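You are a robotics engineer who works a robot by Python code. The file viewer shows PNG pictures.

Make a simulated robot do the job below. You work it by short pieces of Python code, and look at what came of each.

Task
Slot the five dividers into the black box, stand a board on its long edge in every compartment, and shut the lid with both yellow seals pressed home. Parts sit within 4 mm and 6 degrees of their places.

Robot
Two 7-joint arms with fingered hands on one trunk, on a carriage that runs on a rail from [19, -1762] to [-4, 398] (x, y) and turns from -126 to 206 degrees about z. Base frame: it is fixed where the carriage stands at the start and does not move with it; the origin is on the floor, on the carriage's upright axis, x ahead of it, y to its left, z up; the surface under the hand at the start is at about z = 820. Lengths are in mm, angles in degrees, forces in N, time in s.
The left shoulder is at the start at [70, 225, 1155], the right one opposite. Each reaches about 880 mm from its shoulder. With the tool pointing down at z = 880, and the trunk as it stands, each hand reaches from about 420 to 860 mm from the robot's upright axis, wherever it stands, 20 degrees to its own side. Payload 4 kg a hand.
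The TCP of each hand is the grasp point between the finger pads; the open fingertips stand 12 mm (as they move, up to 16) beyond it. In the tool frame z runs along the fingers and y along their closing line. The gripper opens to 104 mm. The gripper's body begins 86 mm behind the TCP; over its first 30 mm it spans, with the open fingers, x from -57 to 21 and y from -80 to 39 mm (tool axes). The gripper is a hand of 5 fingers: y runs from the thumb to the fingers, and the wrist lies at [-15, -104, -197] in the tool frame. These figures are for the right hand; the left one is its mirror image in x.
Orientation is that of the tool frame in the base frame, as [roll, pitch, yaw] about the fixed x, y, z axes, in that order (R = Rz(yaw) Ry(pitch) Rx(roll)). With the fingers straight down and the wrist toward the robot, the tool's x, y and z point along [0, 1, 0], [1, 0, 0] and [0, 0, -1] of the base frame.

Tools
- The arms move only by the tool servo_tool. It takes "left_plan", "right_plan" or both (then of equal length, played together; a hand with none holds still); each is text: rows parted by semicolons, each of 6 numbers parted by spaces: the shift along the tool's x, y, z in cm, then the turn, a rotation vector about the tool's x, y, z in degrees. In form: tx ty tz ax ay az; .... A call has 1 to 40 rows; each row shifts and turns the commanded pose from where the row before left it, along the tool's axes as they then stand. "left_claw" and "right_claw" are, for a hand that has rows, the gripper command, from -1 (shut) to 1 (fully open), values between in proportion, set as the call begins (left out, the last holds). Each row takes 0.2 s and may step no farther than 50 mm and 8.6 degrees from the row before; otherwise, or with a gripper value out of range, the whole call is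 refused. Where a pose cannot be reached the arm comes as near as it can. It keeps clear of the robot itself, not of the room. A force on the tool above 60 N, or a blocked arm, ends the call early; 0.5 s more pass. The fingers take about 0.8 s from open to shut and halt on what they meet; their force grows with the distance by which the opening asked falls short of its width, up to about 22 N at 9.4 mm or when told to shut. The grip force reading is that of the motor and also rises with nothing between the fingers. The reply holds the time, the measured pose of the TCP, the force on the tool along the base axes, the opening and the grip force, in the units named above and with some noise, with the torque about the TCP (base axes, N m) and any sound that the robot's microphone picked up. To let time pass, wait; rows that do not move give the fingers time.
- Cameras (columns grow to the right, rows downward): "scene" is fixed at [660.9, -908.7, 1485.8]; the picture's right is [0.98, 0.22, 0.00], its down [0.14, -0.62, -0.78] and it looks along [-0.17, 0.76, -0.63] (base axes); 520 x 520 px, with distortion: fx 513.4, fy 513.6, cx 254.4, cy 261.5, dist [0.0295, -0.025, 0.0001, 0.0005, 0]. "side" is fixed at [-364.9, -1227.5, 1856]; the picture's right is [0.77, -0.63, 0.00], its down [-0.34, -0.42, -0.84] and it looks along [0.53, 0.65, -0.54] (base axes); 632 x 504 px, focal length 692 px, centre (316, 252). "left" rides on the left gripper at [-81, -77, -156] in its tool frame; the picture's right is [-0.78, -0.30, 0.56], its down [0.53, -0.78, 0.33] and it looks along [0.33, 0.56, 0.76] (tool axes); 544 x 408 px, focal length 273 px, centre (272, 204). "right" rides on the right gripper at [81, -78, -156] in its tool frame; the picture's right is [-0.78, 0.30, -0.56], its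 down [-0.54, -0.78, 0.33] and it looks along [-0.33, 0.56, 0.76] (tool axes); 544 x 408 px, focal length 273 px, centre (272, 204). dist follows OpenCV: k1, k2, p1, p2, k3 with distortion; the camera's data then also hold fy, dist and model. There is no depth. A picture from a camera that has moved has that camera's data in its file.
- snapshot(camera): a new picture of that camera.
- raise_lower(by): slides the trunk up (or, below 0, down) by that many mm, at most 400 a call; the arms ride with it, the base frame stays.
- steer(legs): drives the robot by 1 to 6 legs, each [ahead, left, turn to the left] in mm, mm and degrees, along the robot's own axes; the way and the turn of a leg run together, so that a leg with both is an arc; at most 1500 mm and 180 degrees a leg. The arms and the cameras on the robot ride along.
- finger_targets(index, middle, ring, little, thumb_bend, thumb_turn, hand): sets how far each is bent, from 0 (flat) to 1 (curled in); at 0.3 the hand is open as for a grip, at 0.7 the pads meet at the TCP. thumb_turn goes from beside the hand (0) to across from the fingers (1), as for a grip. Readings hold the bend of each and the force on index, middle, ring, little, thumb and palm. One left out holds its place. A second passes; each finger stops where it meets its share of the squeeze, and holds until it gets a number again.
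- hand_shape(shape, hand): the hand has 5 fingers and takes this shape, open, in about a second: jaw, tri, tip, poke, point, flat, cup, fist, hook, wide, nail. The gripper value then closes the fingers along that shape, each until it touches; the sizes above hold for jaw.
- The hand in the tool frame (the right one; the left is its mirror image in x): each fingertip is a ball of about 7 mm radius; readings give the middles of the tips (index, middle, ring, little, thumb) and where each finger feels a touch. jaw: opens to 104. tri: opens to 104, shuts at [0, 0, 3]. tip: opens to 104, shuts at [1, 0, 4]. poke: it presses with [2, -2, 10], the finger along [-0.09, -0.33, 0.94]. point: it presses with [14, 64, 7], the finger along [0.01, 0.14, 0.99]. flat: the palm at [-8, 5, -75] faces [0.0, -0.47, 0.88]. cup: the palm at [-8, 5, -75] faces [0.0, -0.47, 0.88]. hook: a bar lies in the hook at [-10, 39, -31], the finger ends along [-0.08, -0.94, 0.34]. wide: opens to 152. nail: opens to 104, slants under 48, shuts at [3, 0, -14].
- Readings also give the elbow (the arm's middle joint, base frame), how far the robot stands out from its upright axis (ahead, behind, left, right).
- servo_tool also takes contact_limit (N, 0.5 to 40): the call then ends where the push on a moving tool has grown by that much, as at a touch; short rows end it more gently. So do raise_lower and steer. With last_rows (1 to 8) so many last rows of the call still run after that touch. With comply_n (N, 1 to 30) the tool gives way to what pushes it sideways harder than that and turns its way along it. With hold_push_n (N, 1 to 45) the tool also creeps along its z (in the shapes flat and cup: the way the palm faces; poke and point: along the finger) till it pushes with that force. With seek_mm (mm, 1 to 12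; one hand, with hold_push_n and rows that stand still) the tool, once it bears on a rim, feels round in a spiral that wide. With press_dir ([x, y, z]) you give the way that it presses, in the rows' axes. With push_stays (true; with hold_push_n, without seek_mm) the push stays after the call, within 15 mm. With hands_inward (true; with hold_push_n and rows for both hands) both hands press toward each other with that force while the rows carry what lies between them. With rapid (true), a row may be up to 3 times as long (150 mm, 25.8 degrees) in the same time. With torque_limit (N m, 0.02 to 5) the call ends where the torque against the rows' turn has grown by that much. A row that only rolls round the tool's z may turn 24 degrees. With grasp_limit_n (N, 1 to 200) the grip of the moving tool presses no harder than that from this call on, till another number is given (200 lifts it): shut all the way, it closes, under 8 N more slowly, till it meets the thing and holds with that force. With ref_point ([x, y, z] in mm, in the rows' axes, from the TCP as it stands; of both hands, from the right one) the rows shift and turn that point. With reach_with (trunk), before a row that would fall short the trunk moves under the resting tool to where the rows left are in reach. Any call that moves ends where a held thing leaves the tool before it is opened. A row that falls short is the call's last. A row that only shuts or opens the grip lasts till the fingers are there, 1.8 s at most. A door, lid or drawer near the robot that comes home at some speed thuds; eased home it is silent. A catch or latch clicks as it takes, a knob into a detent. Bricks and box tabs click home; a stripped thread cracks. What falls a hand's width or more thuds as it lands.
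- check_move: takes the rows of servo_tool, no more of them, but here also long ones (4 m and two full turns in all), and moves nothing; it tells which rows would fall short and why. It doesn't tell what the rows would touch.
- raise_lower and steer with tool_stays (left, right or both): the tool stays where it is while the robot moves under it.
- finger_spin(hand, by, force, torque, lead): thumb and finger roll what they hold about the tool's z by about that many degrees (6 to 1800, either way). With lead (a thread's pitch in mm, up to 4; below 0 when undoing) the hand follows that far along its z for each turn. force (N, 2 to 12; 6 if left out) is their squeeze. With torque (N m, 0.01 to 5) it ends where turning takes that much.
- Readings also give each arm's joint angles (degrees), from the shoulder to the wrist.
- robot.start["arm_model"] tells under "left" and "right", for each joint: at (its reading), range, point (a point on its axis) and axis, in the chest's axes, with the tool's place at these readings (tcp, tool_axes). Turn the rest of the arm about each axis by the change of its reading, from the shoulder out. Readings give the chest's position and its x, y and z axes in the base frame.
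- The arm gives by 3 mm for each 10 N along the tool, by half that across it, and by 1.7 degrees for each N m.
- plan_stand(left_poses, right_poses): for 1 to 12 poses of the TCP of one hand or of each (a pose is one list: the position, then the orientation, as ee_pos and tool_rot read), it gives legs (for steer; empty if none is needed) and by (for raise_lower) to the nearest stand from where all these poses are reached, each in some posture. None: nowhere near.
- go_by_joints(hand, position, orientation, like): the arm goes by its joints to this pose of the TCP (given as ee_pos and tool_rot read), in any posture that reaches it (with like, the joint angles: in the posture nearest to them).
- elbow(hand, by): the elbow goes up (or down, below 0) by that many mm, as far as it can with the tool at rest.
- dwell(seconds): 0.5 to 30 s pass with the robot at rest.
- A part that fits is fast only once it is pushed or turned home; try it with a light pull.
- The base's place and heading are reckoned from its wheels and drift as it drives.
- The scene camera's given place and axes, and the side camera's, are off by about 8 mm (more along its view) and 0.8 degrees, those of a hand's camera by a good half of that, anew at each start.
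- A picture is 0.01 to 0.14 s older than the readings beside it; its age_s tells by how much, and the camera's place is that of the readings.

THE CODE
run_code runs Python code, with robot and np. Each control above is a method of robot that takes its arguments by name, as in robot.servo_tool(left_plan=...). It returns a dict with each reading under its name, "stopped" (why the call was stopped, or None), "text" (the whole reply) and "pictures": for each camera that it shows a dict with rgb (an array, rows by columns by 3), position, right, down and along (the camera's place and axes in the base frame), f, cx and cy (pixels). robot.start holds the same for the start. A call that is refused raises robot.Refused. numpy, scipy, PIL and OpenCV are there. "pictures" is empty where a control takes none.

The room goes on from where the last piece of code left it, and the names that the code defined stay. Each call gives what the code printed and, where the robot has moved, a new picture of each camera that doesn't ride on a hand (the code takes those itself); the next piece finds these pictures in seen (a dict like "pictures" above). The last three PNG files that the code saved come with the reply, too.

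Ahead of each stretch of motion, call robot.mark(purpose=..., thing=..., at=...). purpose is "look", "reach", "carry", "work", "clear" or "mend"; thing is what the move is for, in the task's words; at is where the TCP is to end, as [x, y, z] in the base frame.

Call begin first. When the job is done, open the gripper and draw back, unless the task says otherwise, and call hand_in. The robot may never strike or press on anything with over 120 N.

Request:
begin()

```text
The code runs in /workdir/runs/start0.
time: 0.0
left_ee_pos: [622.6, 71.9, 1152.8]
left_tool_rot: [180.0, 0.0, 90.0]
left_contact_force: [0.0, -0.5, 0.5]
left_ft_torque: [0.0, 0.0, -0.02]
left_grip_width: 103.6
left_grasp_force: 0.1
left_shape: jaw
left_bend: [0.3, 0.3, 0.3, 0.3, 0.3, 0.97]
left_finger forces: [0.0, 0.0, 0.0, 0.0, 0.1, 0.0]
left_fingertips: [[-7.0, 57.6, 3.0], [10.8, 59.0, 4.0], [28.6, 60.4, -0.2], [42.7, 56.5, -20.1], [-0.8, -59.3, 2.8]]
left_joint angles: [92.9, 20.7, -59.3, 86.5, 56.5, -102.7, 53.2]
left_elbow: [392.2, 329.5, 1180.5]
right_ee_pos: [451.0, -370.4, 1111.6]
right_tool_rot: [-180.0, 0.0, 90.1]
right_contact_force: [-0.1, -0.4, -0.1]
right_ft_torque: [-0.02, 0.01, 0.0]
right_grip_width: 103.4
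right_grasp_force: 0.1
right_shape: jaw
right_bend: [0.3, 0.3, 0.3, 0.3, 0.3, 0.97]
right_finger forces: [0.0, 0.0, 0.0, 0.1, 0.0, 0.1]
right_fingertips: [[5.6, 57.2, 3.5], [-11.2, 58.6, 3.8], [-27.4, 59.5, -0.4], [-42.8, 56.9, -19.2], [0.0, -59.0, 2.6]]
right_joint angles: [59.5, 79.3, -25.2, 122.0, -99.6, 93.3, -143.9]
right_elbow: [138.5, -555.2, 1137.6]
trunk travel left (down, up): [-650.0, 290.0]
robot x, y, heading: [0.0, -0.3, 0.1]
stands out: [699.0, 228.0, 619.0, 1984.0]
chest position: [-0.2, 0.5, 1155.1]
chest axes: [[1.0, 0.0, 0.0], [0.0, 1.0, 0.0], [0.0, 0.0, 1.0]]
at 0 s; pictures: scene, side
```

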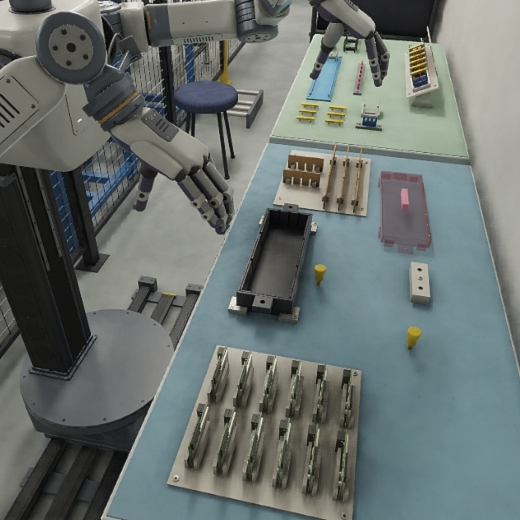

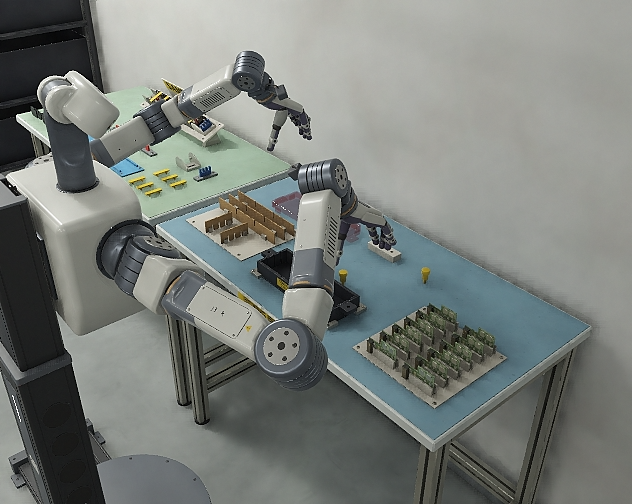

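```python
import numpy as np, cv2, os
from PIL import Image
print(robot.start.keys())
for k,v in robot.start['pictures'].items():
    print(k,{a:b for a,b in v.items() if a!='rgb'})
print(robot.start['arm_model'])
print([m for m in dir(robot) if not m.startswith('_')])
def crop(p,x0,y0,x1,y1,s,name):
    im=p['rgb'][y0:y1,x0:x1]
    im=cv2.resize(im,None,fx=s,fy=s,interpolation=cv2.INTER_CUBIC)
    Image.fromarray(im).save(name)
S=robot.start['pictures']
crop(S['scene'],210,130,450,370,4,'a.png')
crop(S['scene'],150,330,390,520,4,'b.png')
crop(S['side'],170,170,520,420,3,'c.png')
```

```text
dict_keys(['stopped', 'text', 'time', 'left_ee_pos', 'left_tool_rot', 'left_contact_force', 'left_ft_torque', 'left_grip_width', 'left_grasp_force', 'left_shape', 'left_bend', 'left_finger forces', 'left_fingertips', 'left_joint angles', 'left_elbow', 'right_ee_pos', 'right_tool_rot', 'right_contact_force', 'right_ft_torque', 'right_grip_width', 'right_grasp_force', 'right_shape', 'right_bend', 'right_finger forces', 'right_fingertips', 'right_joint angles', 'right_elbow', 'trunk travel left (down, up)', 'robot x, y, heading', 'stands out', 'chest position', 'chest axes', 'pictures', 'arm_model'])
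scene {'position': array([ 660.9, -908.7, 1485.8]), 'right': array([0.9761, 0.2174, 0.    ]), 'down': array([ 0.1373, -0.6163, -0.7755]), 'along': array([-0.1686,  0.7569, -0.6314]), 'f': 513.4, 'cx': 254.4, 'cy': 261.5, 'fy': 513.6, 'dist': array([ 0.0295, -0.025 ,  0.0001,  0.0005,  0.    ]), 'model': 'radial', 'age_s': 0.057}
right {'position': array([ 374.6, -289.2, 1266.6]), 'right': array([ 0.2965, -0.7767,  0.5557]), 'down': array([-0.7768, -0.5346, -0.3328]), 'along': array([ 0.5555, -0.3331, -0.7619]), 'f': 273.4, 'cx': 272.0, 'cy': 204.0, 'age_s': 0.024}
left {'position': array([ 546.8,   -8.4, 1307.7]), 'right': array([-0.2955, -0.777 , -0.5559]), 'down': array([-0.7771,  0.5339, -0.3333]), 'along': array([ 0.5558,  0.3335, -0.7615]), 'f': 273.4, 'cx': 272.0, 'cy': 204.0, 'age_s': 0.036}
side {'position': array([ -364.9, -1227.5,  1856. ]), 'right': array([ 0.7731, -0.6343,  0.    ]), 'down': array([-0.3412, -0.4158, -0.843 ]), 'along': array([ 0.5347,  0.6517, -0.5379]), 'f': 692.4, 'cx': 316.0, 'cy': 252.0, 'age_s': 0.066}
{'left': {'at': [92.87, 20.74, -59.29, 86.46, 56.47, -102.67, 53.17], 'range': [[-66.0, 170.0], [-23.0, 147.0], [-147.0, 147.0], [2.0, 144.0], [-164.0, 164.0], [-115.0, 115.0], [-172.0, 172.0]], 'point': [[70.0, 155.0, 0.0], [70.0, 225.0, 0.0], [165.2, 261.1, 4.8], [393.1, 329.3, 26.4], [445.8, 257.4, 80.7], [518.8, 87.5, 195.4], [551.9, 87.5, 151.5]], 'axis': [[0.0, -1.0, 0.0], [-0.0501, 0.0, 0.9987], [-0.934, -0.3541, -0.0468], [0.2237, -0.4777, -0.8496], [-0.3355, 0.7807, -0.5272], [-0.6393, -0.5998, -0.4812], [-0.6014, 0.0, 0.7989]], 'slides': [False, False, False, False, False, False, False], 'tcp': [623.1, 72.5, -1.9], 'tool_axes': [[-0.0003, 1.0, -0.0003], [1.0, 0.0003, -0.0005], [-0.0005, -0.0003, -1.0]]}, 'right': {'at': [59.53, 79.27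, -25.23, 122.0, -99.65, 93.27, -143.94], 'range': [[-66.0, 170.0], [-23.0, 147.0], [-147.0, 147.0], [2.0, 144.0], [-164.0, 164.0], [-115.0, 115.0], [-172.0, 172.0]], 'point': [[70.0, -155.0, 0.0], [70.0, -225.0, 0.0], [86.3, -325.2, -9.6], [140.9, -557.5, -20.8], [214.8, -513.1, 38.0], [347.6, -385.1, 153.6], [380.7, -385.2, 109.7]], 'axis': [[0.0, -1.0, 0.0], [-0.5071, 0.0, -0.8619], [0.1604, -0.9825, -0.0944], [-0.5498, -0.1684, 0.8181], [0.6101, 0.588, 0.5311], [-0.4703, 0.8082, -0.3546], [0.6019, -0.0001, -0.7986]], 'slides': [False, False, False, False, False, False, False], 'tcp': [452.0, -370.2, -43.7], 'tool_axes': [[-0.0002, 1.0, -0.0003], [1.0, 0.0002, 0.0], [0.0, -0.0003, -1.0]]}}
['Refused', 'start']
at 0 s; pictures: a.png, b.png, c.png
```

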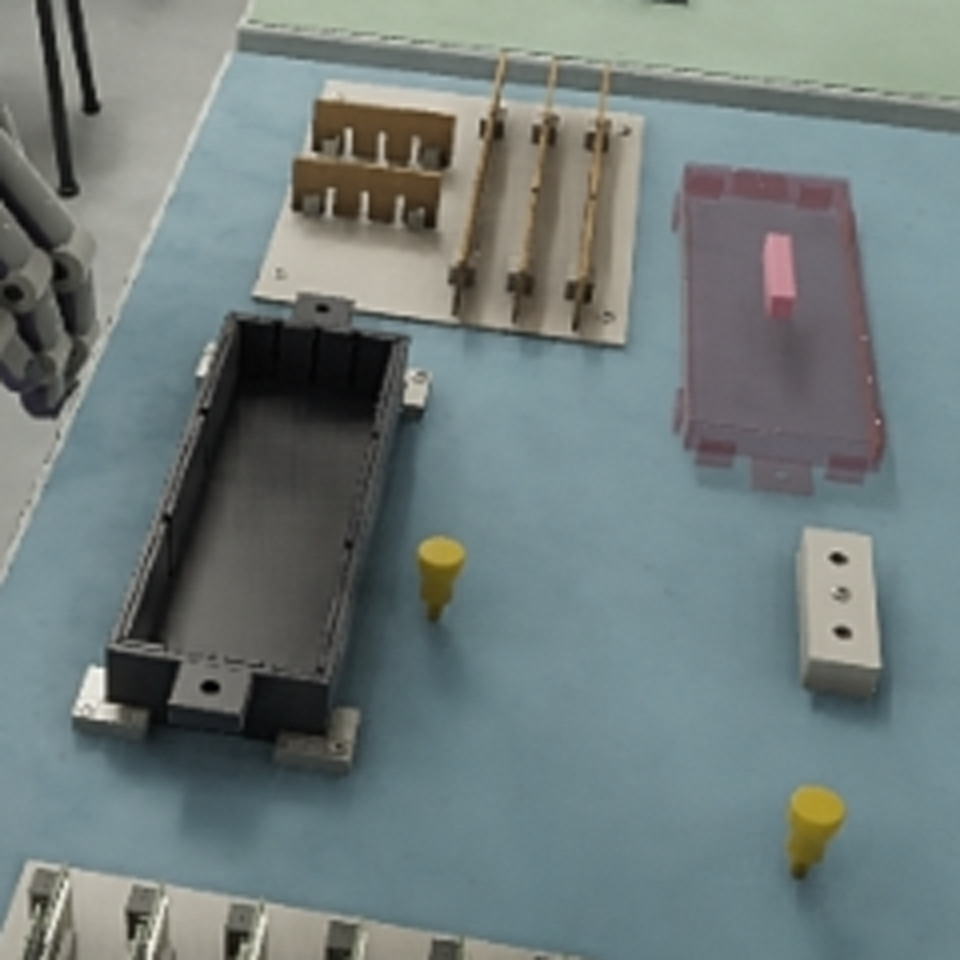

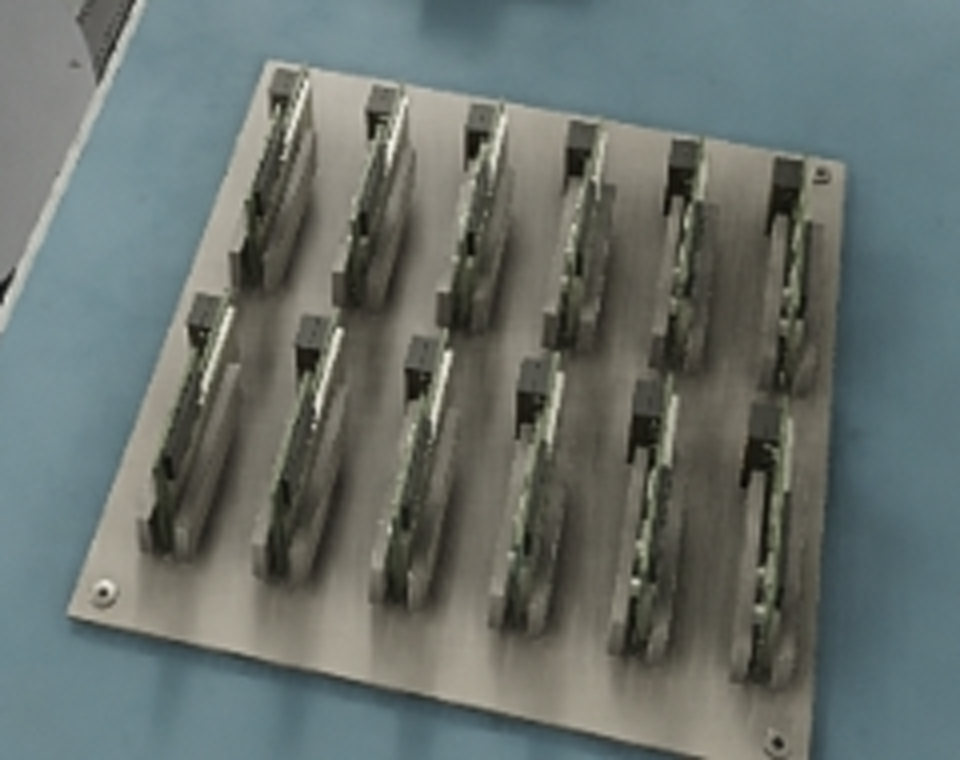

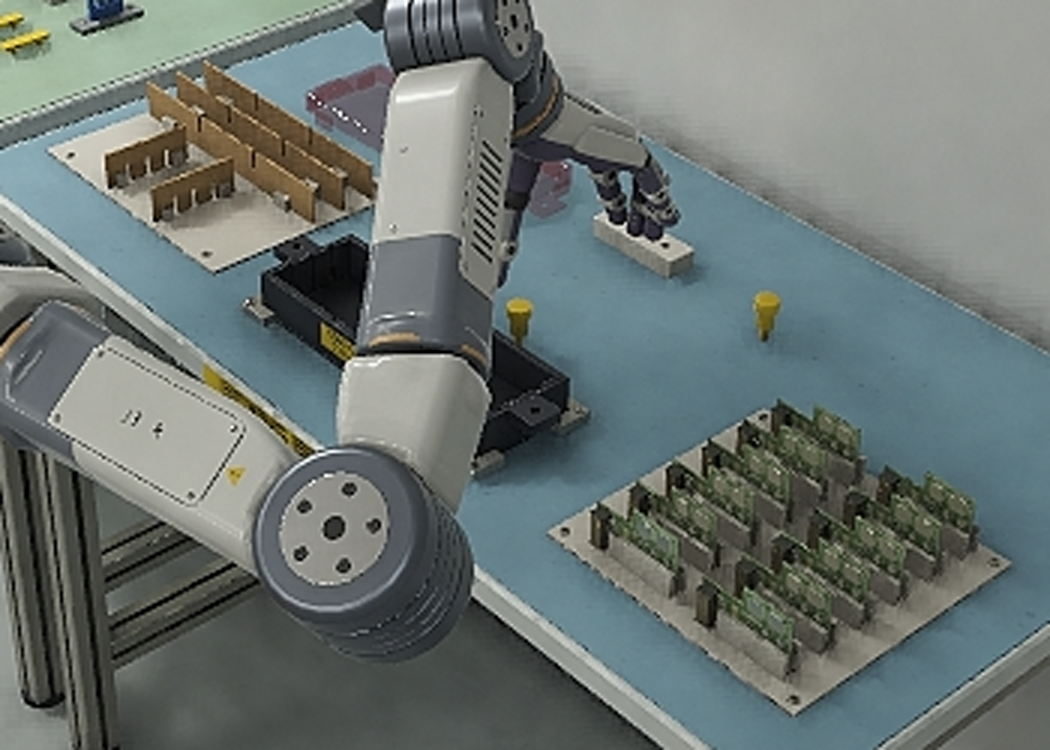

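```python
def save(p,name,s=2):
    im=cv2.resize(p['rgb'],None,fx=s,fy=s,interpolation=cv2.INTER_CUBIC)
    Image.fromarray(im).save(name)
r=robot.snapshot(camera='left'); print(r.keys()); L0=r['pictures']['left']
r=robot.snapshot(camera='right'); R0=r['pictures']['right']
save(L0,'a.png');save(R0,'b.png')
print(r['text'])
```

```text
dict_keys(['stopped', 'text', 'taken', 'pictures'])
taken
at 0 s; pictures: a.png, b.png
```

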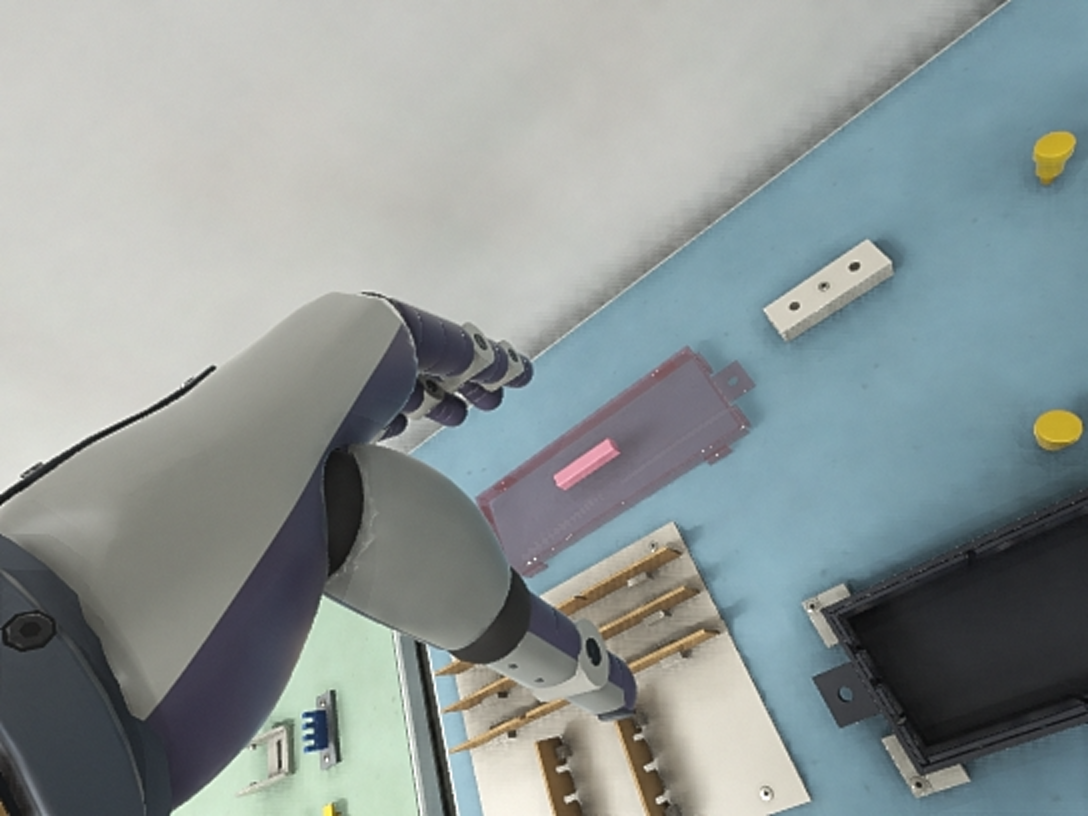

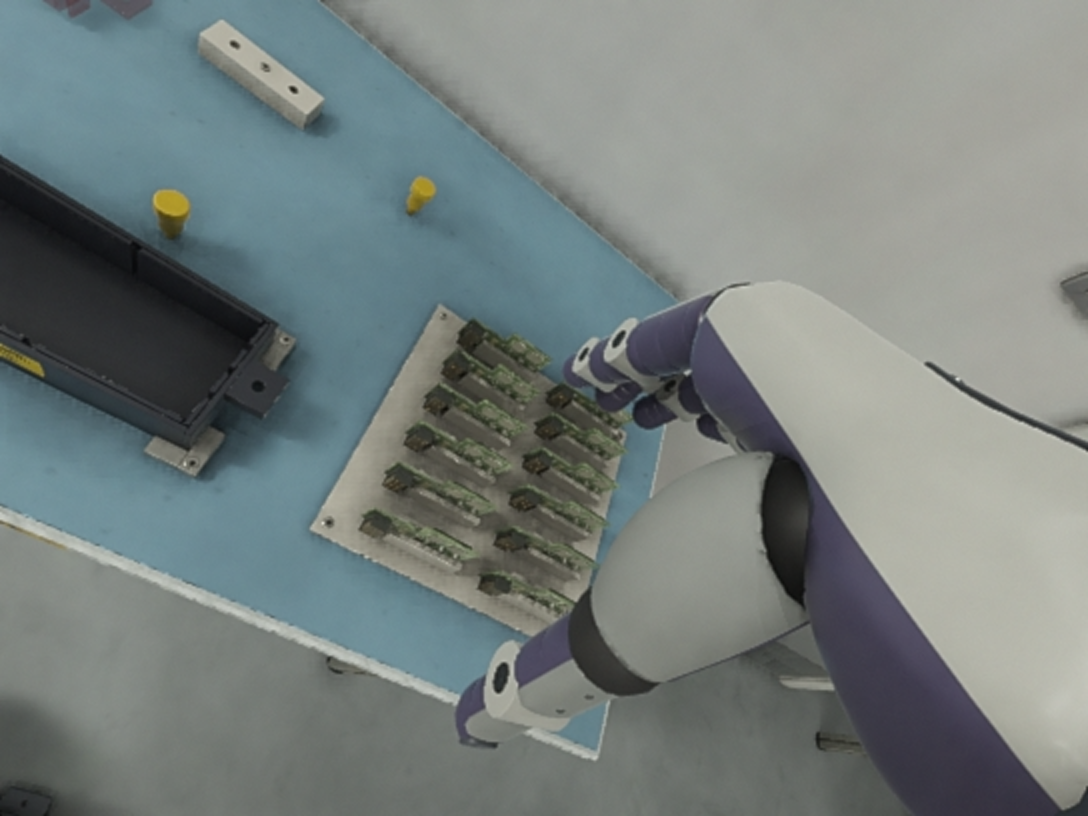

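```python
def snap(cam,n=1):
    ps=[robot.snapshot(camera=cam)['pictures'][cam] for _ in range(n)]
    p=dict(ps[-1]); p['rgb']=np.clip(np.mean([q['rgb'].astype(float) for q in ps],0)+.5,0,255).astype(np.uint8)
    for k in ['position','right','down','along']:
        p[k]=np.mean([q[k] for q in ps],0)
    return p
import time
t=time.time()
P0={c:snap(c,6) for c in ['scene','side','left','right']}
print(time.time()-t)
def zoom(p,x0,y0,x1,y1,s,name,gam=1.0,pts=None,grid=10,lines=None):
    im=p['rgb'][y0:y1,x0:x1].astype(float)/255
    im=(np.clip(im,0,1)**gam*255).astype(np.uint8)
    im=cv2.resize(im,None,fx=s,fy=s,interpolation=cv2.INTER_CUBIC)
    im=np.ascontiguousarray(im)
    if grid:
        for x in range((x0+grid-1)//grid*grid,x1,grid):
            X=int((x-x0+.5)*s); cv2.line(im,(X,0),(X,6),(255,255,0),1); 
            if (x//grid)%2==0: cv2.putText(im,str(x),(X-12,18),0,.4,(255,255,0),1)
        for y in range((y0+grid-1)//grid*grid,y1,grid):
            Y=int((y-y0+.5)*s); cv2.line(im,(0,Y),(6,Y),(255,255,0),1); 
            if (y//grid)%2==0: cv2.putText(im,str(y),(8,Y+4),0,.4,(255,255,0),1)
    if pts is not None:
        for u,v in pts:
            cv2.drawMarker(im,(int(round((u-x0+.5)*s-.5)),int(round((v-y0+.5)*s-.5))),(255,0,0),cv2.MARKER_CROSS,9,1)
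    if lines is not None:
        for a,b in lines:
            f=lambda q:(int(round(((q[0]-x0+.5)*s-.5)*16)),int(round(((q[1]-y0+.5)*s-.5)*16)))
            cv2.line(im,f(a),f(b),(0,255,0),1,cv2.LINE_AA,4)
    if name: Image.fromarray(im).save(name)
    return im
zoom(P0['scene'],220,195,340,330,8,'a.png',0.6)
zoom(P0['scene'],265,135,385,225,9,'b.png',0.8)
zoom(P0['side'],180,185,310,275,9,'c.png',0.8)
```

```text
10.505220413208008
at 0 s; pictures: a.png, b.png, c.png
```

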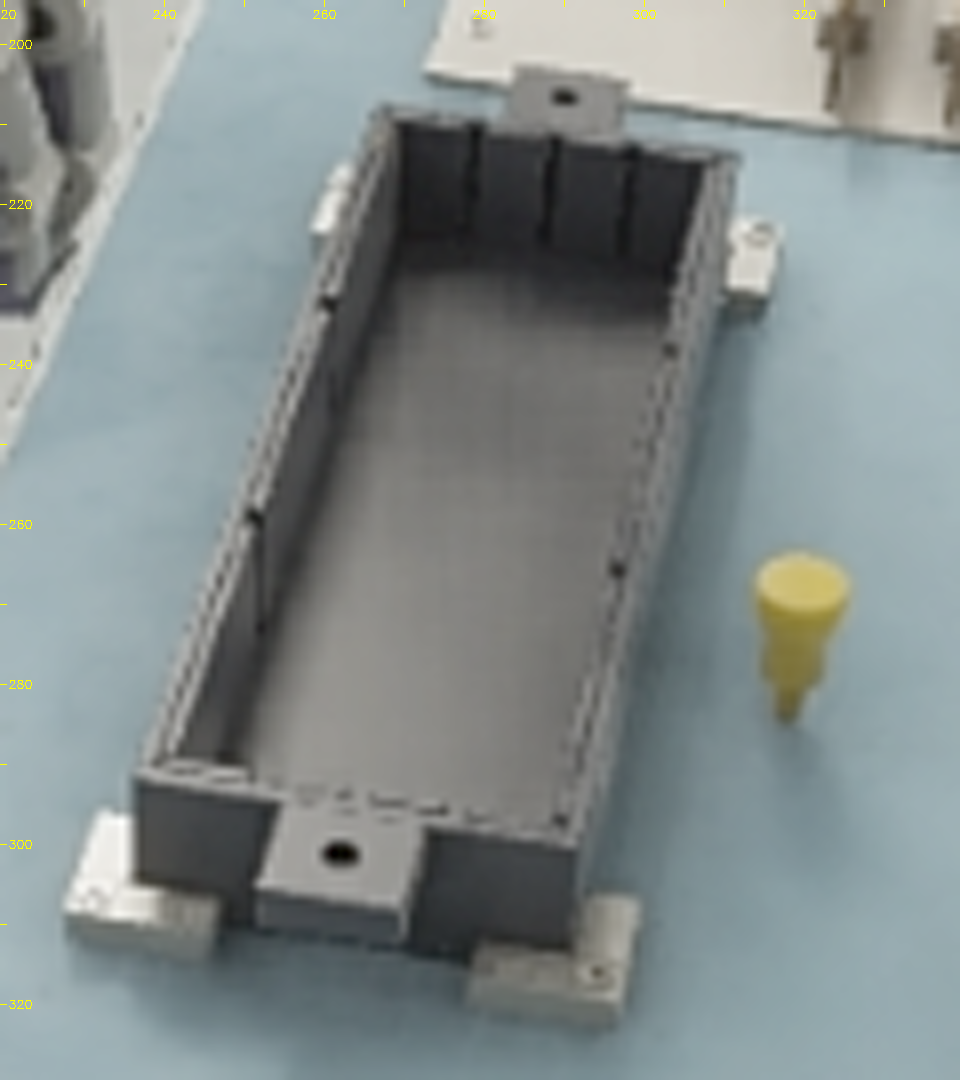

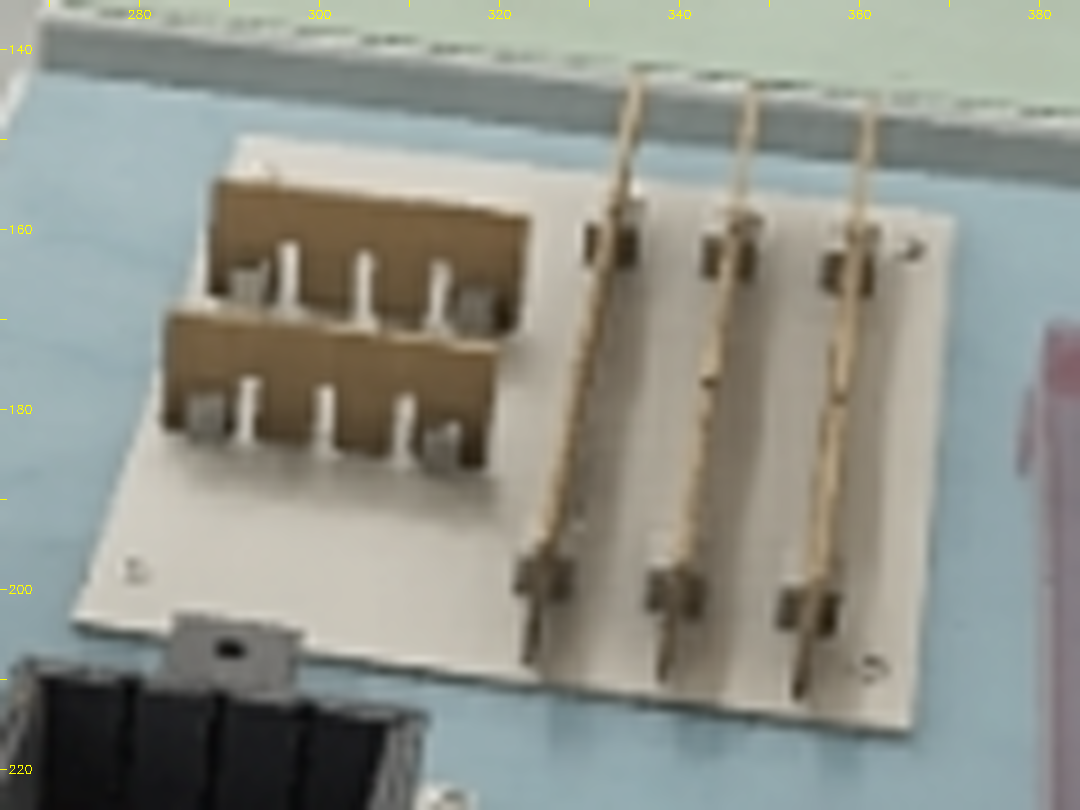

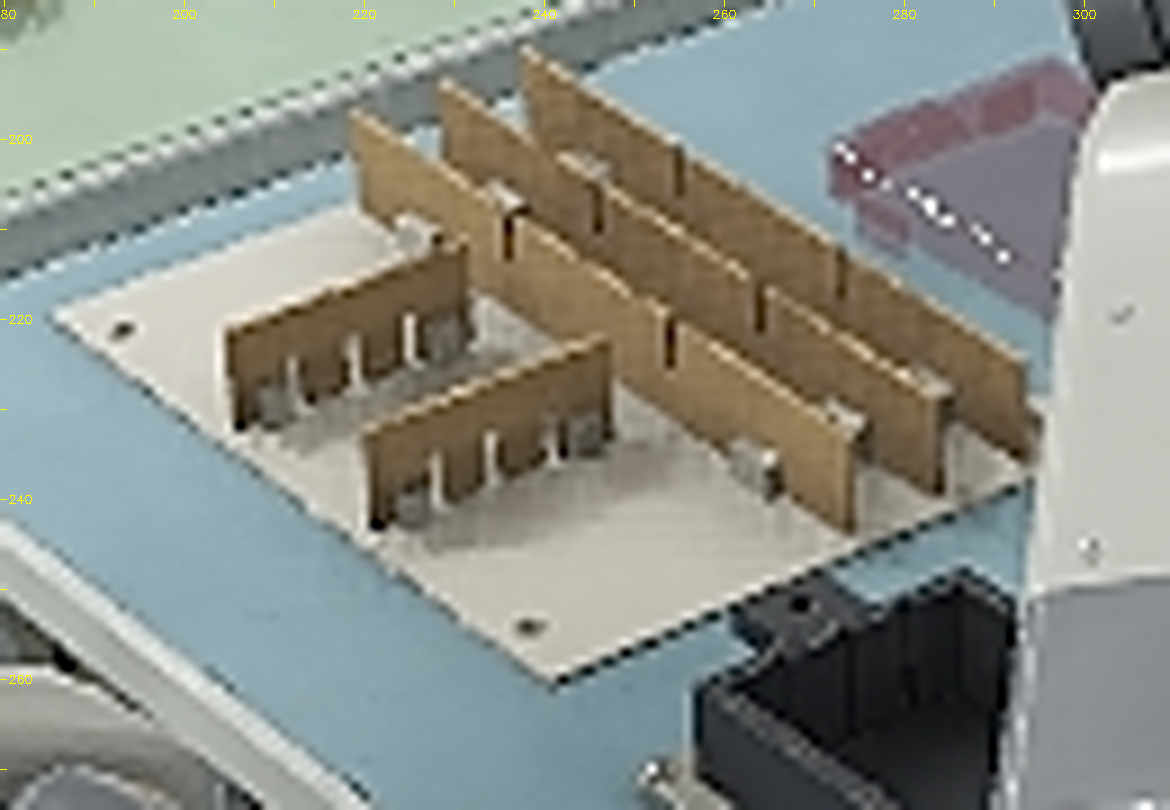

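```python
zoom(P0['left'],370,270,544,408,6,'a.png',0.6)
zoom(P0['right'],0,70,170,250,6,'b.png',0.6)
zoom(P0['right'],150,140,320,330,6,'c.png',0.8)
```

```text
at 0 s; pictures: a.png, b.png, c.png
```

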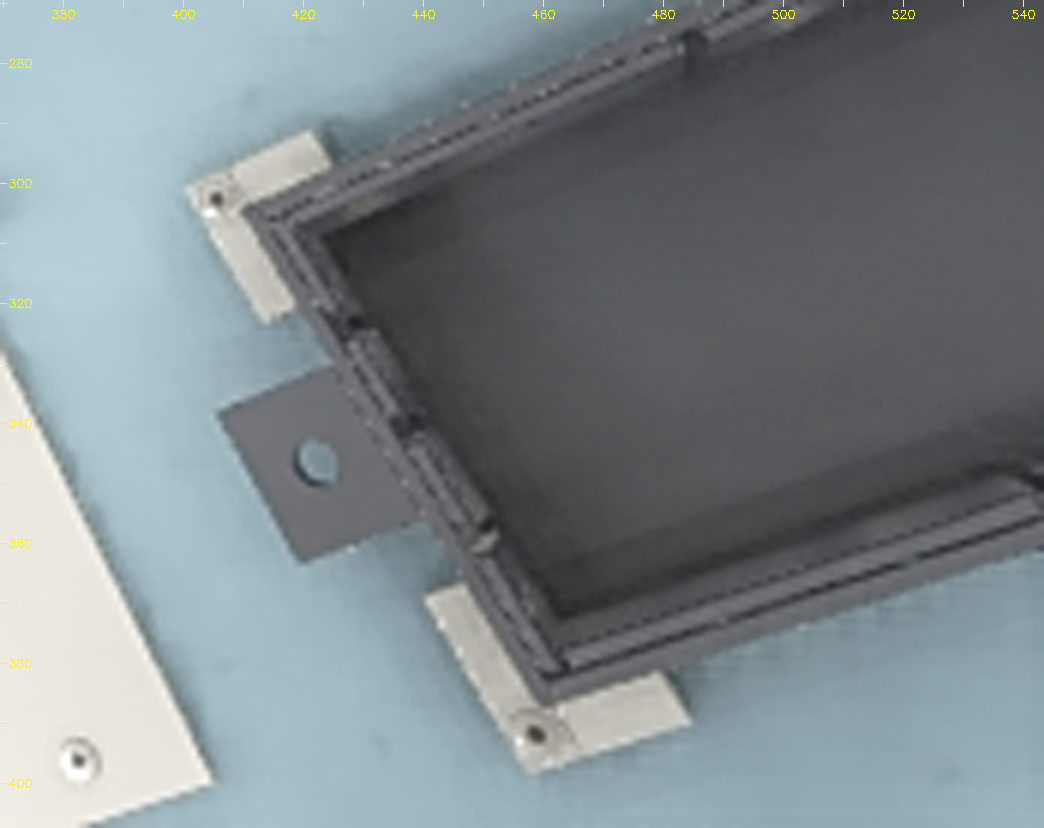

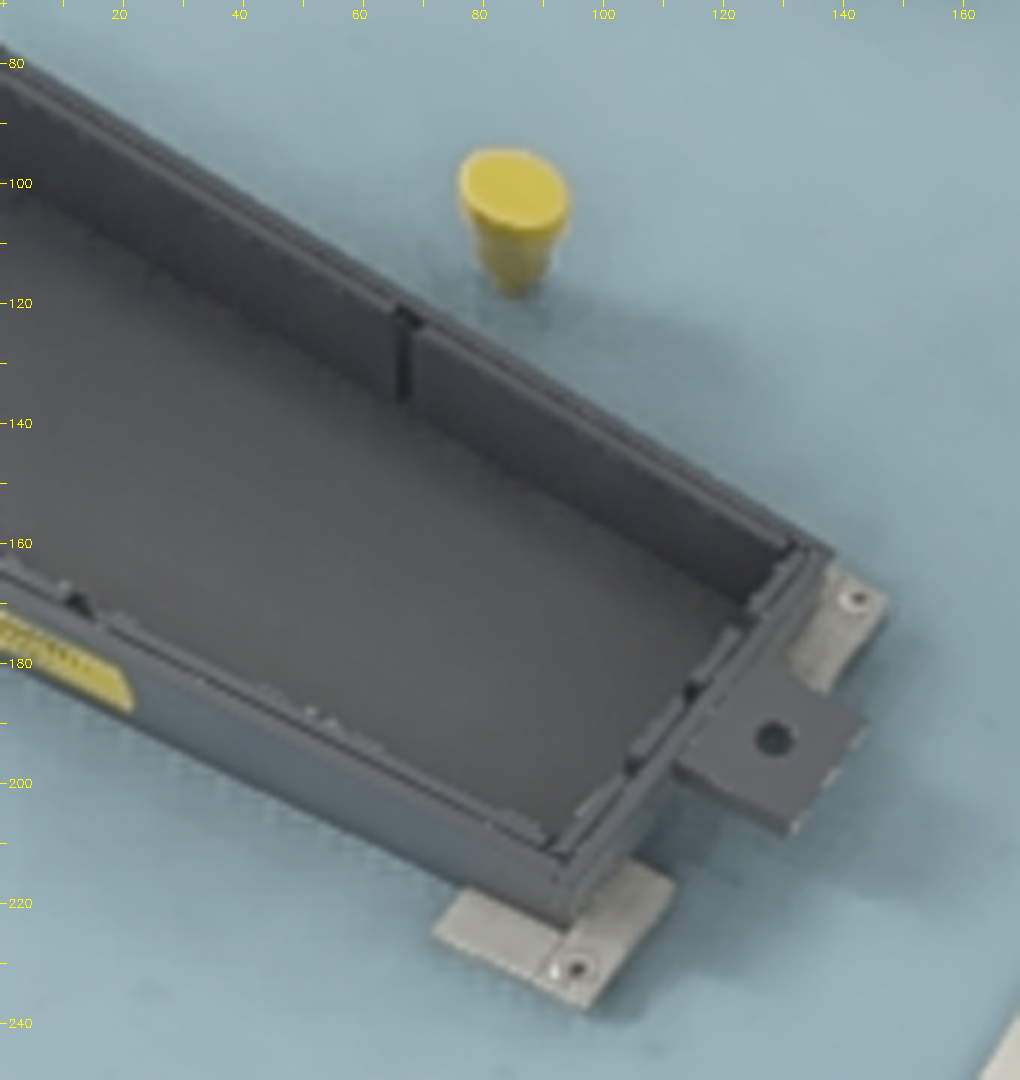

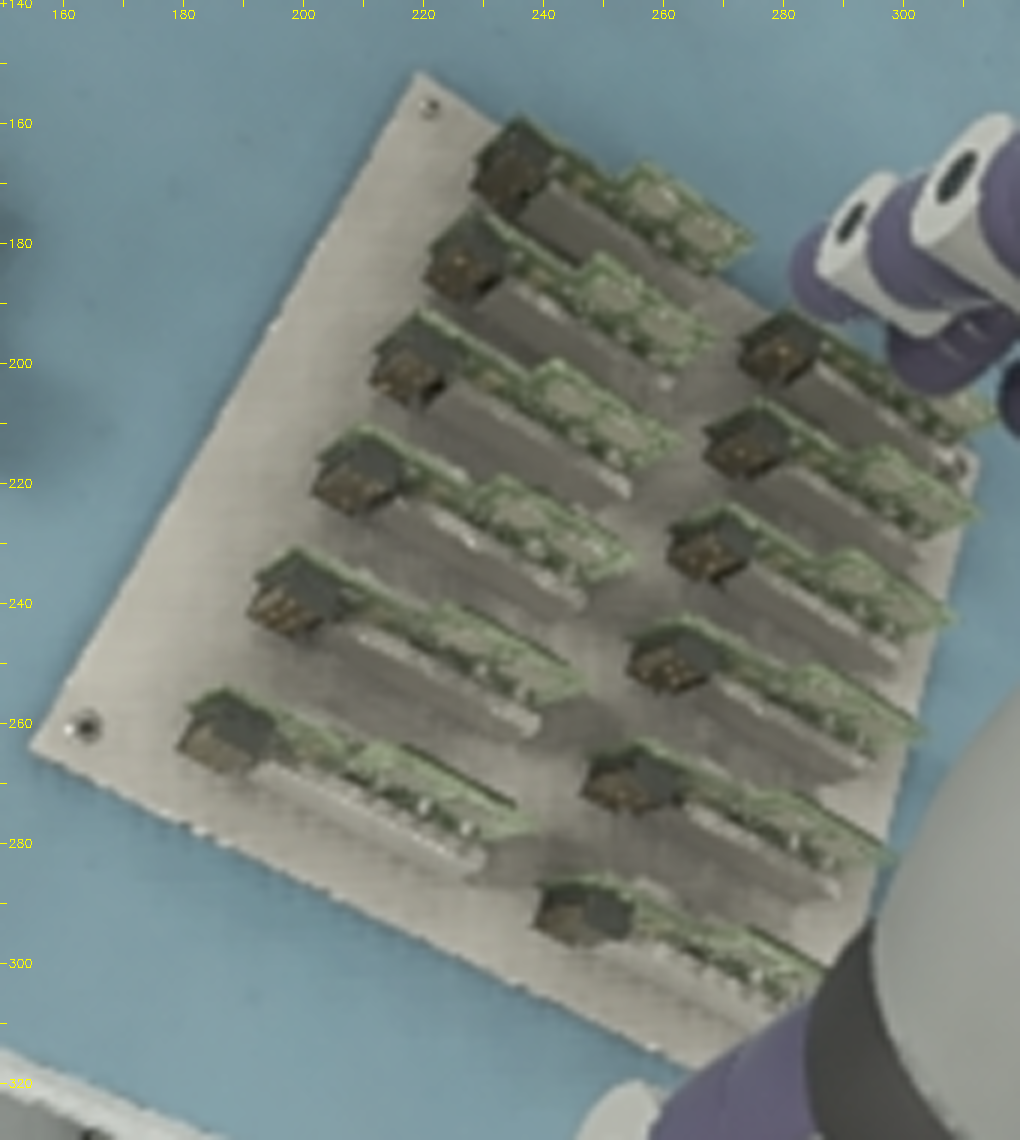

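```python
zoom(P0['left'],210,160,410,408,5,'a.png',0.8)
zoom(P0['scene'],365,160,445,360,6,'b.png',0.8)
zoom(P0['side'],320,225,520,420,6,'c.png',0.8)
```

```text
at 0 s; pictures: a.png, b.png, c.png
```

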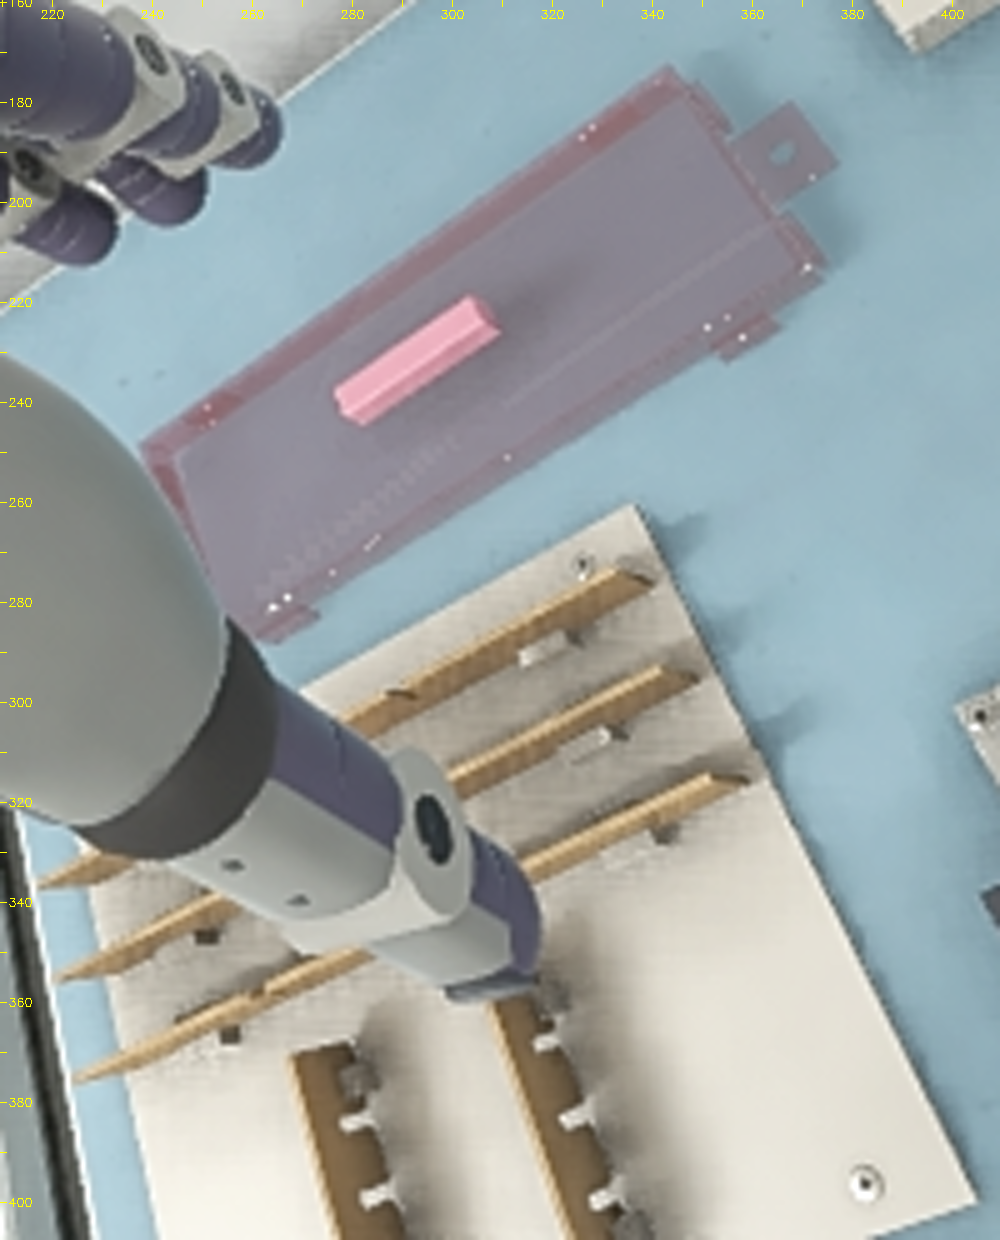

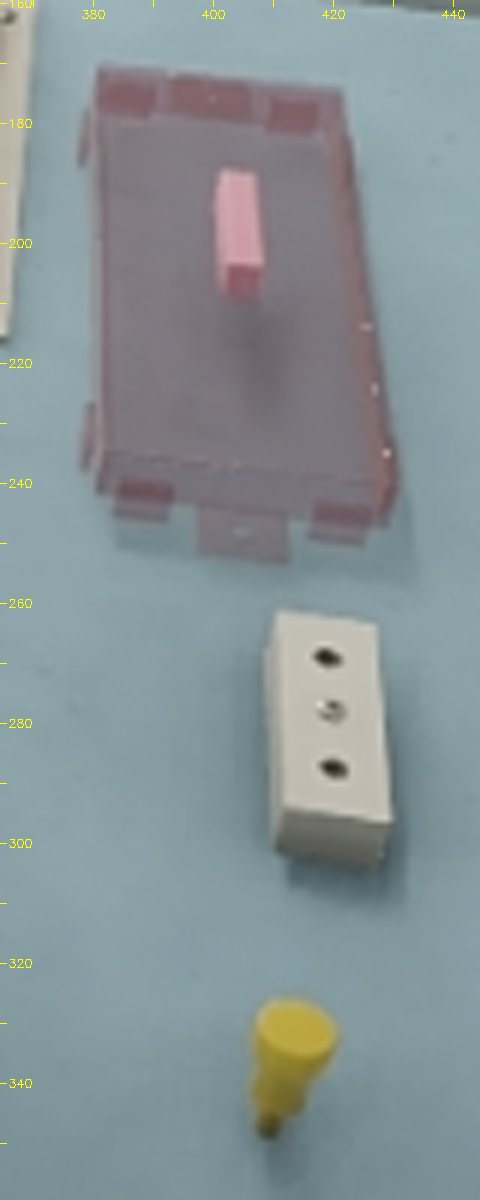

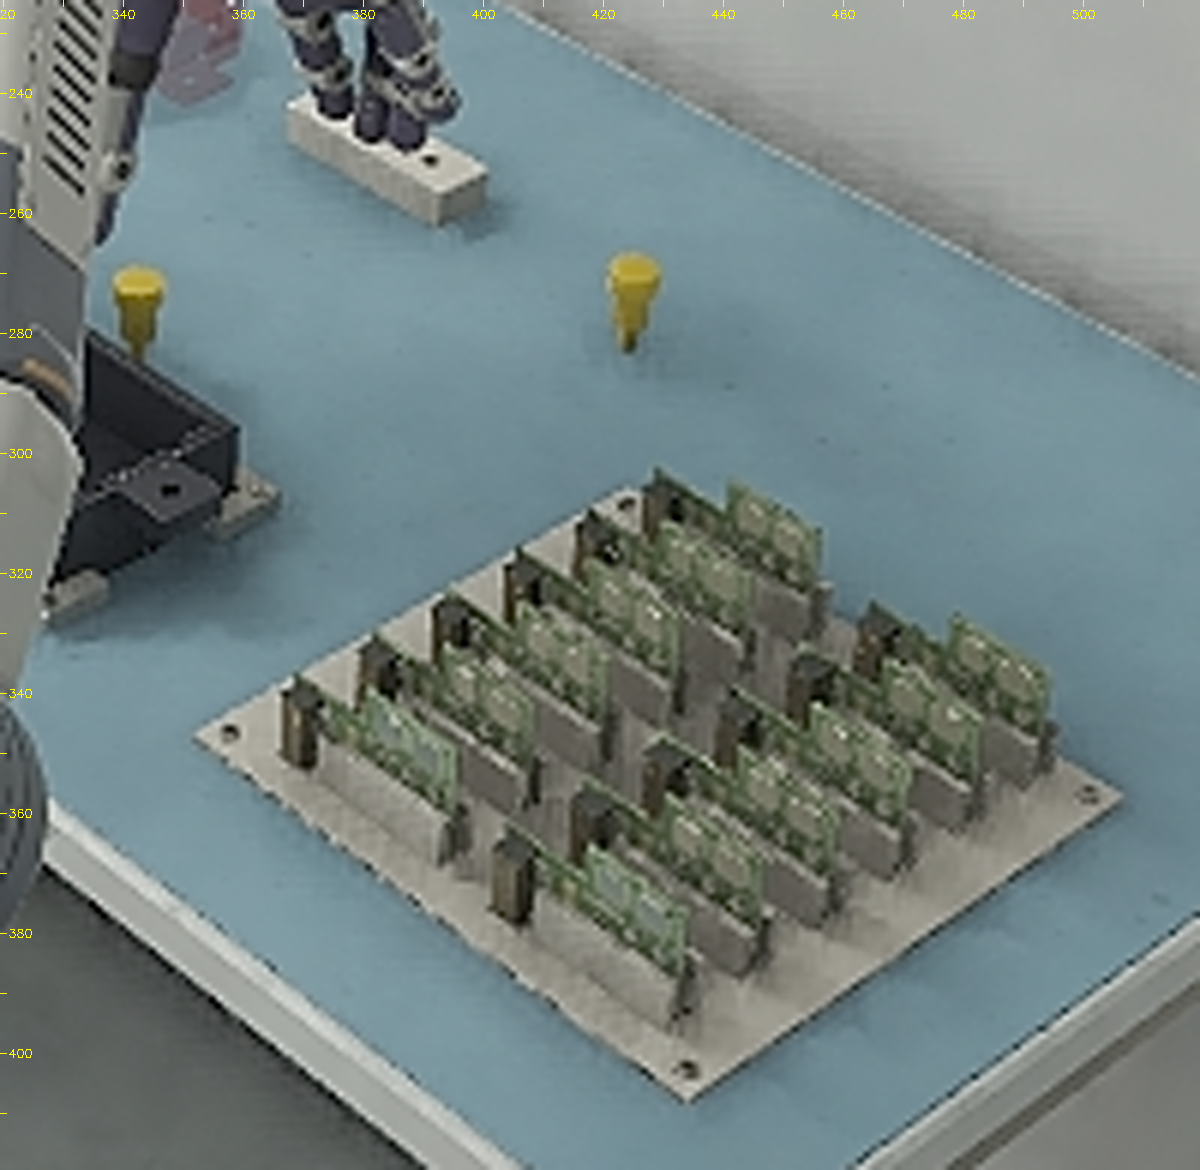

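```python
from scipy.spatial.transform import Rotation as Rot
from scipy.optimize import least_squares
np.set_printoptions(precision=1,suppress=True,linewidth=160)
PIC={}   # id -> picture (with cam name)
for c in P0: P0[c]['cam']=c; PIC[c+'0']=P0[c]
CORR={c:np.zeros(6) for c in P0}
def campose(p,corr=None):
    d=CORR[p['cam']] if corr is None else corr[p['cam']]
    R=np.array([p['right'],p['down'],p['along']]).T
    U,_,Vt=np.linalg.svd(R); R=U@Vt
    return np.array(p['position'])+R@d[:3], R@Rot.from_rotvec(np.radians(d[3:])).as_matrix()
def proj(p,X,corr=None,pose=None):
    t,R=campose(p,corr) if pose is None else pose
    X=np.atleast_2d(np.array(X,float)); c=(X-t)@R
    x=c[:,0]/c[:,2]; y=c[:,1]/c[:,2]
    if 'dist' in p:
        k1,k2,p1,p2,k3=p['dist']; r2=x*x+y*y; f=1+k1*r2+k2*r2**2+k3*r2**3
        x,y=x*f+2*p1*x*y+p2*(r2+2*x*x), y*f+p1*(r2+2*y*y)+2*p2*x*y
    return np.c_[p['f']*x+p['cx']-PO, p.get('fy',p['f'])*y+p['cy']-PO]
PO=0.5
def ray(p,uv):
    t,R=campose(p)
    x=(uv[0]+PO-p['cx'])/p['f']; y=(uv[1]+PO-p['cy'])/p.get('fy',p['f'])
    if 'dist' in p:
        x,y=cv2.undistortPoints(np.array([[[x,y]]],float),np.eye(3),np.array(p['dist']))[0,0]
    d=R@np.array([x,y,1.]); return t,d/np.linalg.norm(d)
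def onz(p,uv,z):
    t,d=ray(p,uv); return t+d*(z-t[2])/d[2]
def onplane(p,uv,p0,n):
    t,d=ray(p,uv); n=np.array(n,float); return t+d*((np.array(p0)-t)@n)/(d@n)
def tri(obs):
    A=np.zeros((3,3));b=np.zeros(3)
    for p,uv in obs:
        t,d=ray(p,uv); M=np.eye(3)-np.outer(d,d); A+=M;b+=M@t
    return np.linalg.solve(A,b)
def uz(x0,y0,s,X,Y): return np.array([x0+(X+.5)/s-.5,y0+(Y+.5)/s-.5])
OBS={}
def add(pid,x0,y0,s,w=1.0,**kw):
    for k,(X,Y) in kw.items(): OBS[(pid,k)]=(uz(x0,y0,s,X,Y),w)
add('scene0',220,195,8,holeP=(565,97),holeM=(341,853),brPM=(598,971),brPP=(760,233),seal1=(803,583),bxMM=(136,772),bxPM=(581,846),bxPP=(741,156),bxMP=(380,105),gPM=(617,570),gMM=(254,517),gPP=(670,351))
add('scene0',265,135,9,rkMM=(72,622),rkPM=(912,729),rkMP=(240,135),rsMM=(137,571),rsPM=(872,667),s1M=(168,311),s1P=(499,346),s2M=(216,180),s2P=(529,215),l1P=(636,76),l2P=(754,86),l3P=(871,100))
add('side0',180,185,9,rkMP=(50,316),rkMM=(553,683),rsMM=(529,626),holeP=(801,603),s1M=(364,432),s1P=(608,337),s2M=(226,329),s2P=(467,240),l1P=(351,110),l2P=(441,78),l3P=(523,46),l1M=(855,432),l2M=(943,393),l3M=(1025,356),bxMP=(696,684),bxPP=(966,566))
add('left0',370,270,6,holeP=(316,462),brPP=(216,198),rsMM=(78,761),rkMM=(214,782),bxPP=(243,207),bxMP=(545,703),gPP=(692,38))
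add('left0',210,160,5,rkPM=(635,505),rsPM=(582,565),l3P=(38,887),l2P=(56,979),l1P=(76,1082),l3M=(617,569),l2M=(659,665),l1M=(709,772),s2P=(291,1055))
add('right0',0,70,6,holeM=(774,738),brPM=(859,598),seal1=(514,188),bxPM=(836,553),gPM=(408,315),gMM=(78,603))
add('right0',150,140,6,pkPP=(418,70),pkMP=(28,746),psPP=(431,106),psMP=(87,727),psPM=(960,464))
add('side0',320,225,6,psMP=(230,733),psPP=(627,503),psMM=(688,1070),psPM=(1089,795),pkMP=(192,738),pkMM=(687,1102),holeM=(170,489),seal1=(139,281),seal2=(634,267),blM=(431,160),brPM=(258,489),bxPM=(240,428))
add('scene0',365,160,6,blP=(327,657),bl0=(331,711),blM=(333,768),seal2=(297,1026))
add('scene0',150,330,4,psMM=(103,593),psPM=(777,742),psPP=(822,175),pkMP=(268,60),pkPP=(846,162),pkMM=(67,615))
add('left0',0,0,2,blP=(794,306),bl0=(824,286),blM=(854,266),seal2=(1054,146),seal1=(1058,427))
add('right0',0,0,2,blP=(235,44),bl0=(265,67),blM=(294,89),seal2=(423,187))
PT={}
EXTRA=[]
def bundle(verbose=True):
    names=sorted({k for _,k in OBS if sum(1 for a,b in OBS if b==k)>=2})
    for n in names:
        if n not in PT: PT[n]=tri([(PIC[a],OBS[(a,b)][0]) for a,b in OBS if b==n])
    cams=['scene','side','left','right']; pids=sorted({a for a,_ in OBS})
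    hp=[a for a in pids if PIC[a]['cam'] in('left','right')]
    x0=np.r_[np.concatenate([CORR[c] for c in cams]),np.zeros(6*len(hp)),np.concatenate([PT[n] for n in names])]
    idx={n:i for i,n in enumerate(names)}
    grp={a:[b for (aa,b) in OBS if aa==a and b in idx] for a in pids}
    def res(x,rep=False):
        corr={c:x[6*i:6*i+6] for i,c in enumerate(cams)}; j=x[24:24+6*len(hp)].reshape(-1,6); X=x[24+6*len(hp):].reshape(-1,3); r=[]
        for a in pids:
            if not grp[a]: continue
            cc=dict(corr)
            if a in hp: cc[PIC[a]['cam']]=corr[PIC[a]['cam']]+j[hp.index(a)]
            e=proj(PIC[a],X[[idx[b] for b in grp[a]]],cc)-np.array([OBS[(a,b)][0] for b in grp[a]])
            r.append((e*np.array([OBS[(a,b)][1] for b in grp[a]])[:,None]).ravel()/0.4)
            if rep:
                print(a,'rms %.2f'%np.sqrt((e**2).mean()),[(b,np.round(q,1).tolist()) for b,q in zip(grp[a],e) if np.abs(q).max()>0.9])
        for c in cams:
            s=np.array([5,5,7,.5,.5,.5]) if c in('scene','side') else np.array([3,3,3,.3,.3,.3])
            r.append(corr[c]/s)
        r.append((j/np.array([.4,.4,.4,.08,.08,.08])).ravel())
        D={n:X[i] for n,i in idx.items()}
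        for f in EXTRA: r.append(np.atleast_1d(f(D,corr)))
        return np.concatenate(r)
    s=least_squares(res,x0,loss='soft_l1',f_scale=2.0); x=s.x
    for i,c in enumerate(cams): CORR[c]=x[6*i:6*i+6]
    for n,i in idx.items(): PT[n]=x[24+6*len(hp):].reshape(-1,3)[i]
    if verbose:
        res(x,True)
        for c in cams: print(c,np.round(CORR[c],2).tolist())
    return s
def level(names,s=0.4):
    def f(D,corr):
        z=np.array([D[n][2] for n in names]); return (z-z.mean())/s
    return f
EXTRA=[level(['holeP','holeM']),level(['bxMM','bxPM','bxPP','bxMP']),level(['rkMM','rkPM','rkMP','pkPP','pkMP','pkMM'],0.7),level(['psMP','psPP','psMM','psPM']),level(['l1P','l2P','l3P','l1M','l2M','l3M']),level(['s1M','s1P','s2M','s2P']),level(['seal1','seal2'])]
s=bundle()
for n in PT: print(n,PT[n])
```

```text
Traceback (most recent call last):
  File "code6", line 93, in <module>
    s=bundle()
  File "code6", line 81, in bundle
    s=least_squares(res,x0,loss='soft_l1',f_scale=2.0); x=s.x
  File "code6", line 79, in res
    for f in EXTRA: r.append(np.atleast_1d(f(D,corr)))
                                           ~^^^^^^^^
  File "code6", line 90, in f
    z=np.array([D[n][2] for n in names]); return (z-z.mean())/s
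                ~^^^
KeyError: 'bxMM'
at 0 s; pictures: none, as the robot has not moved
```

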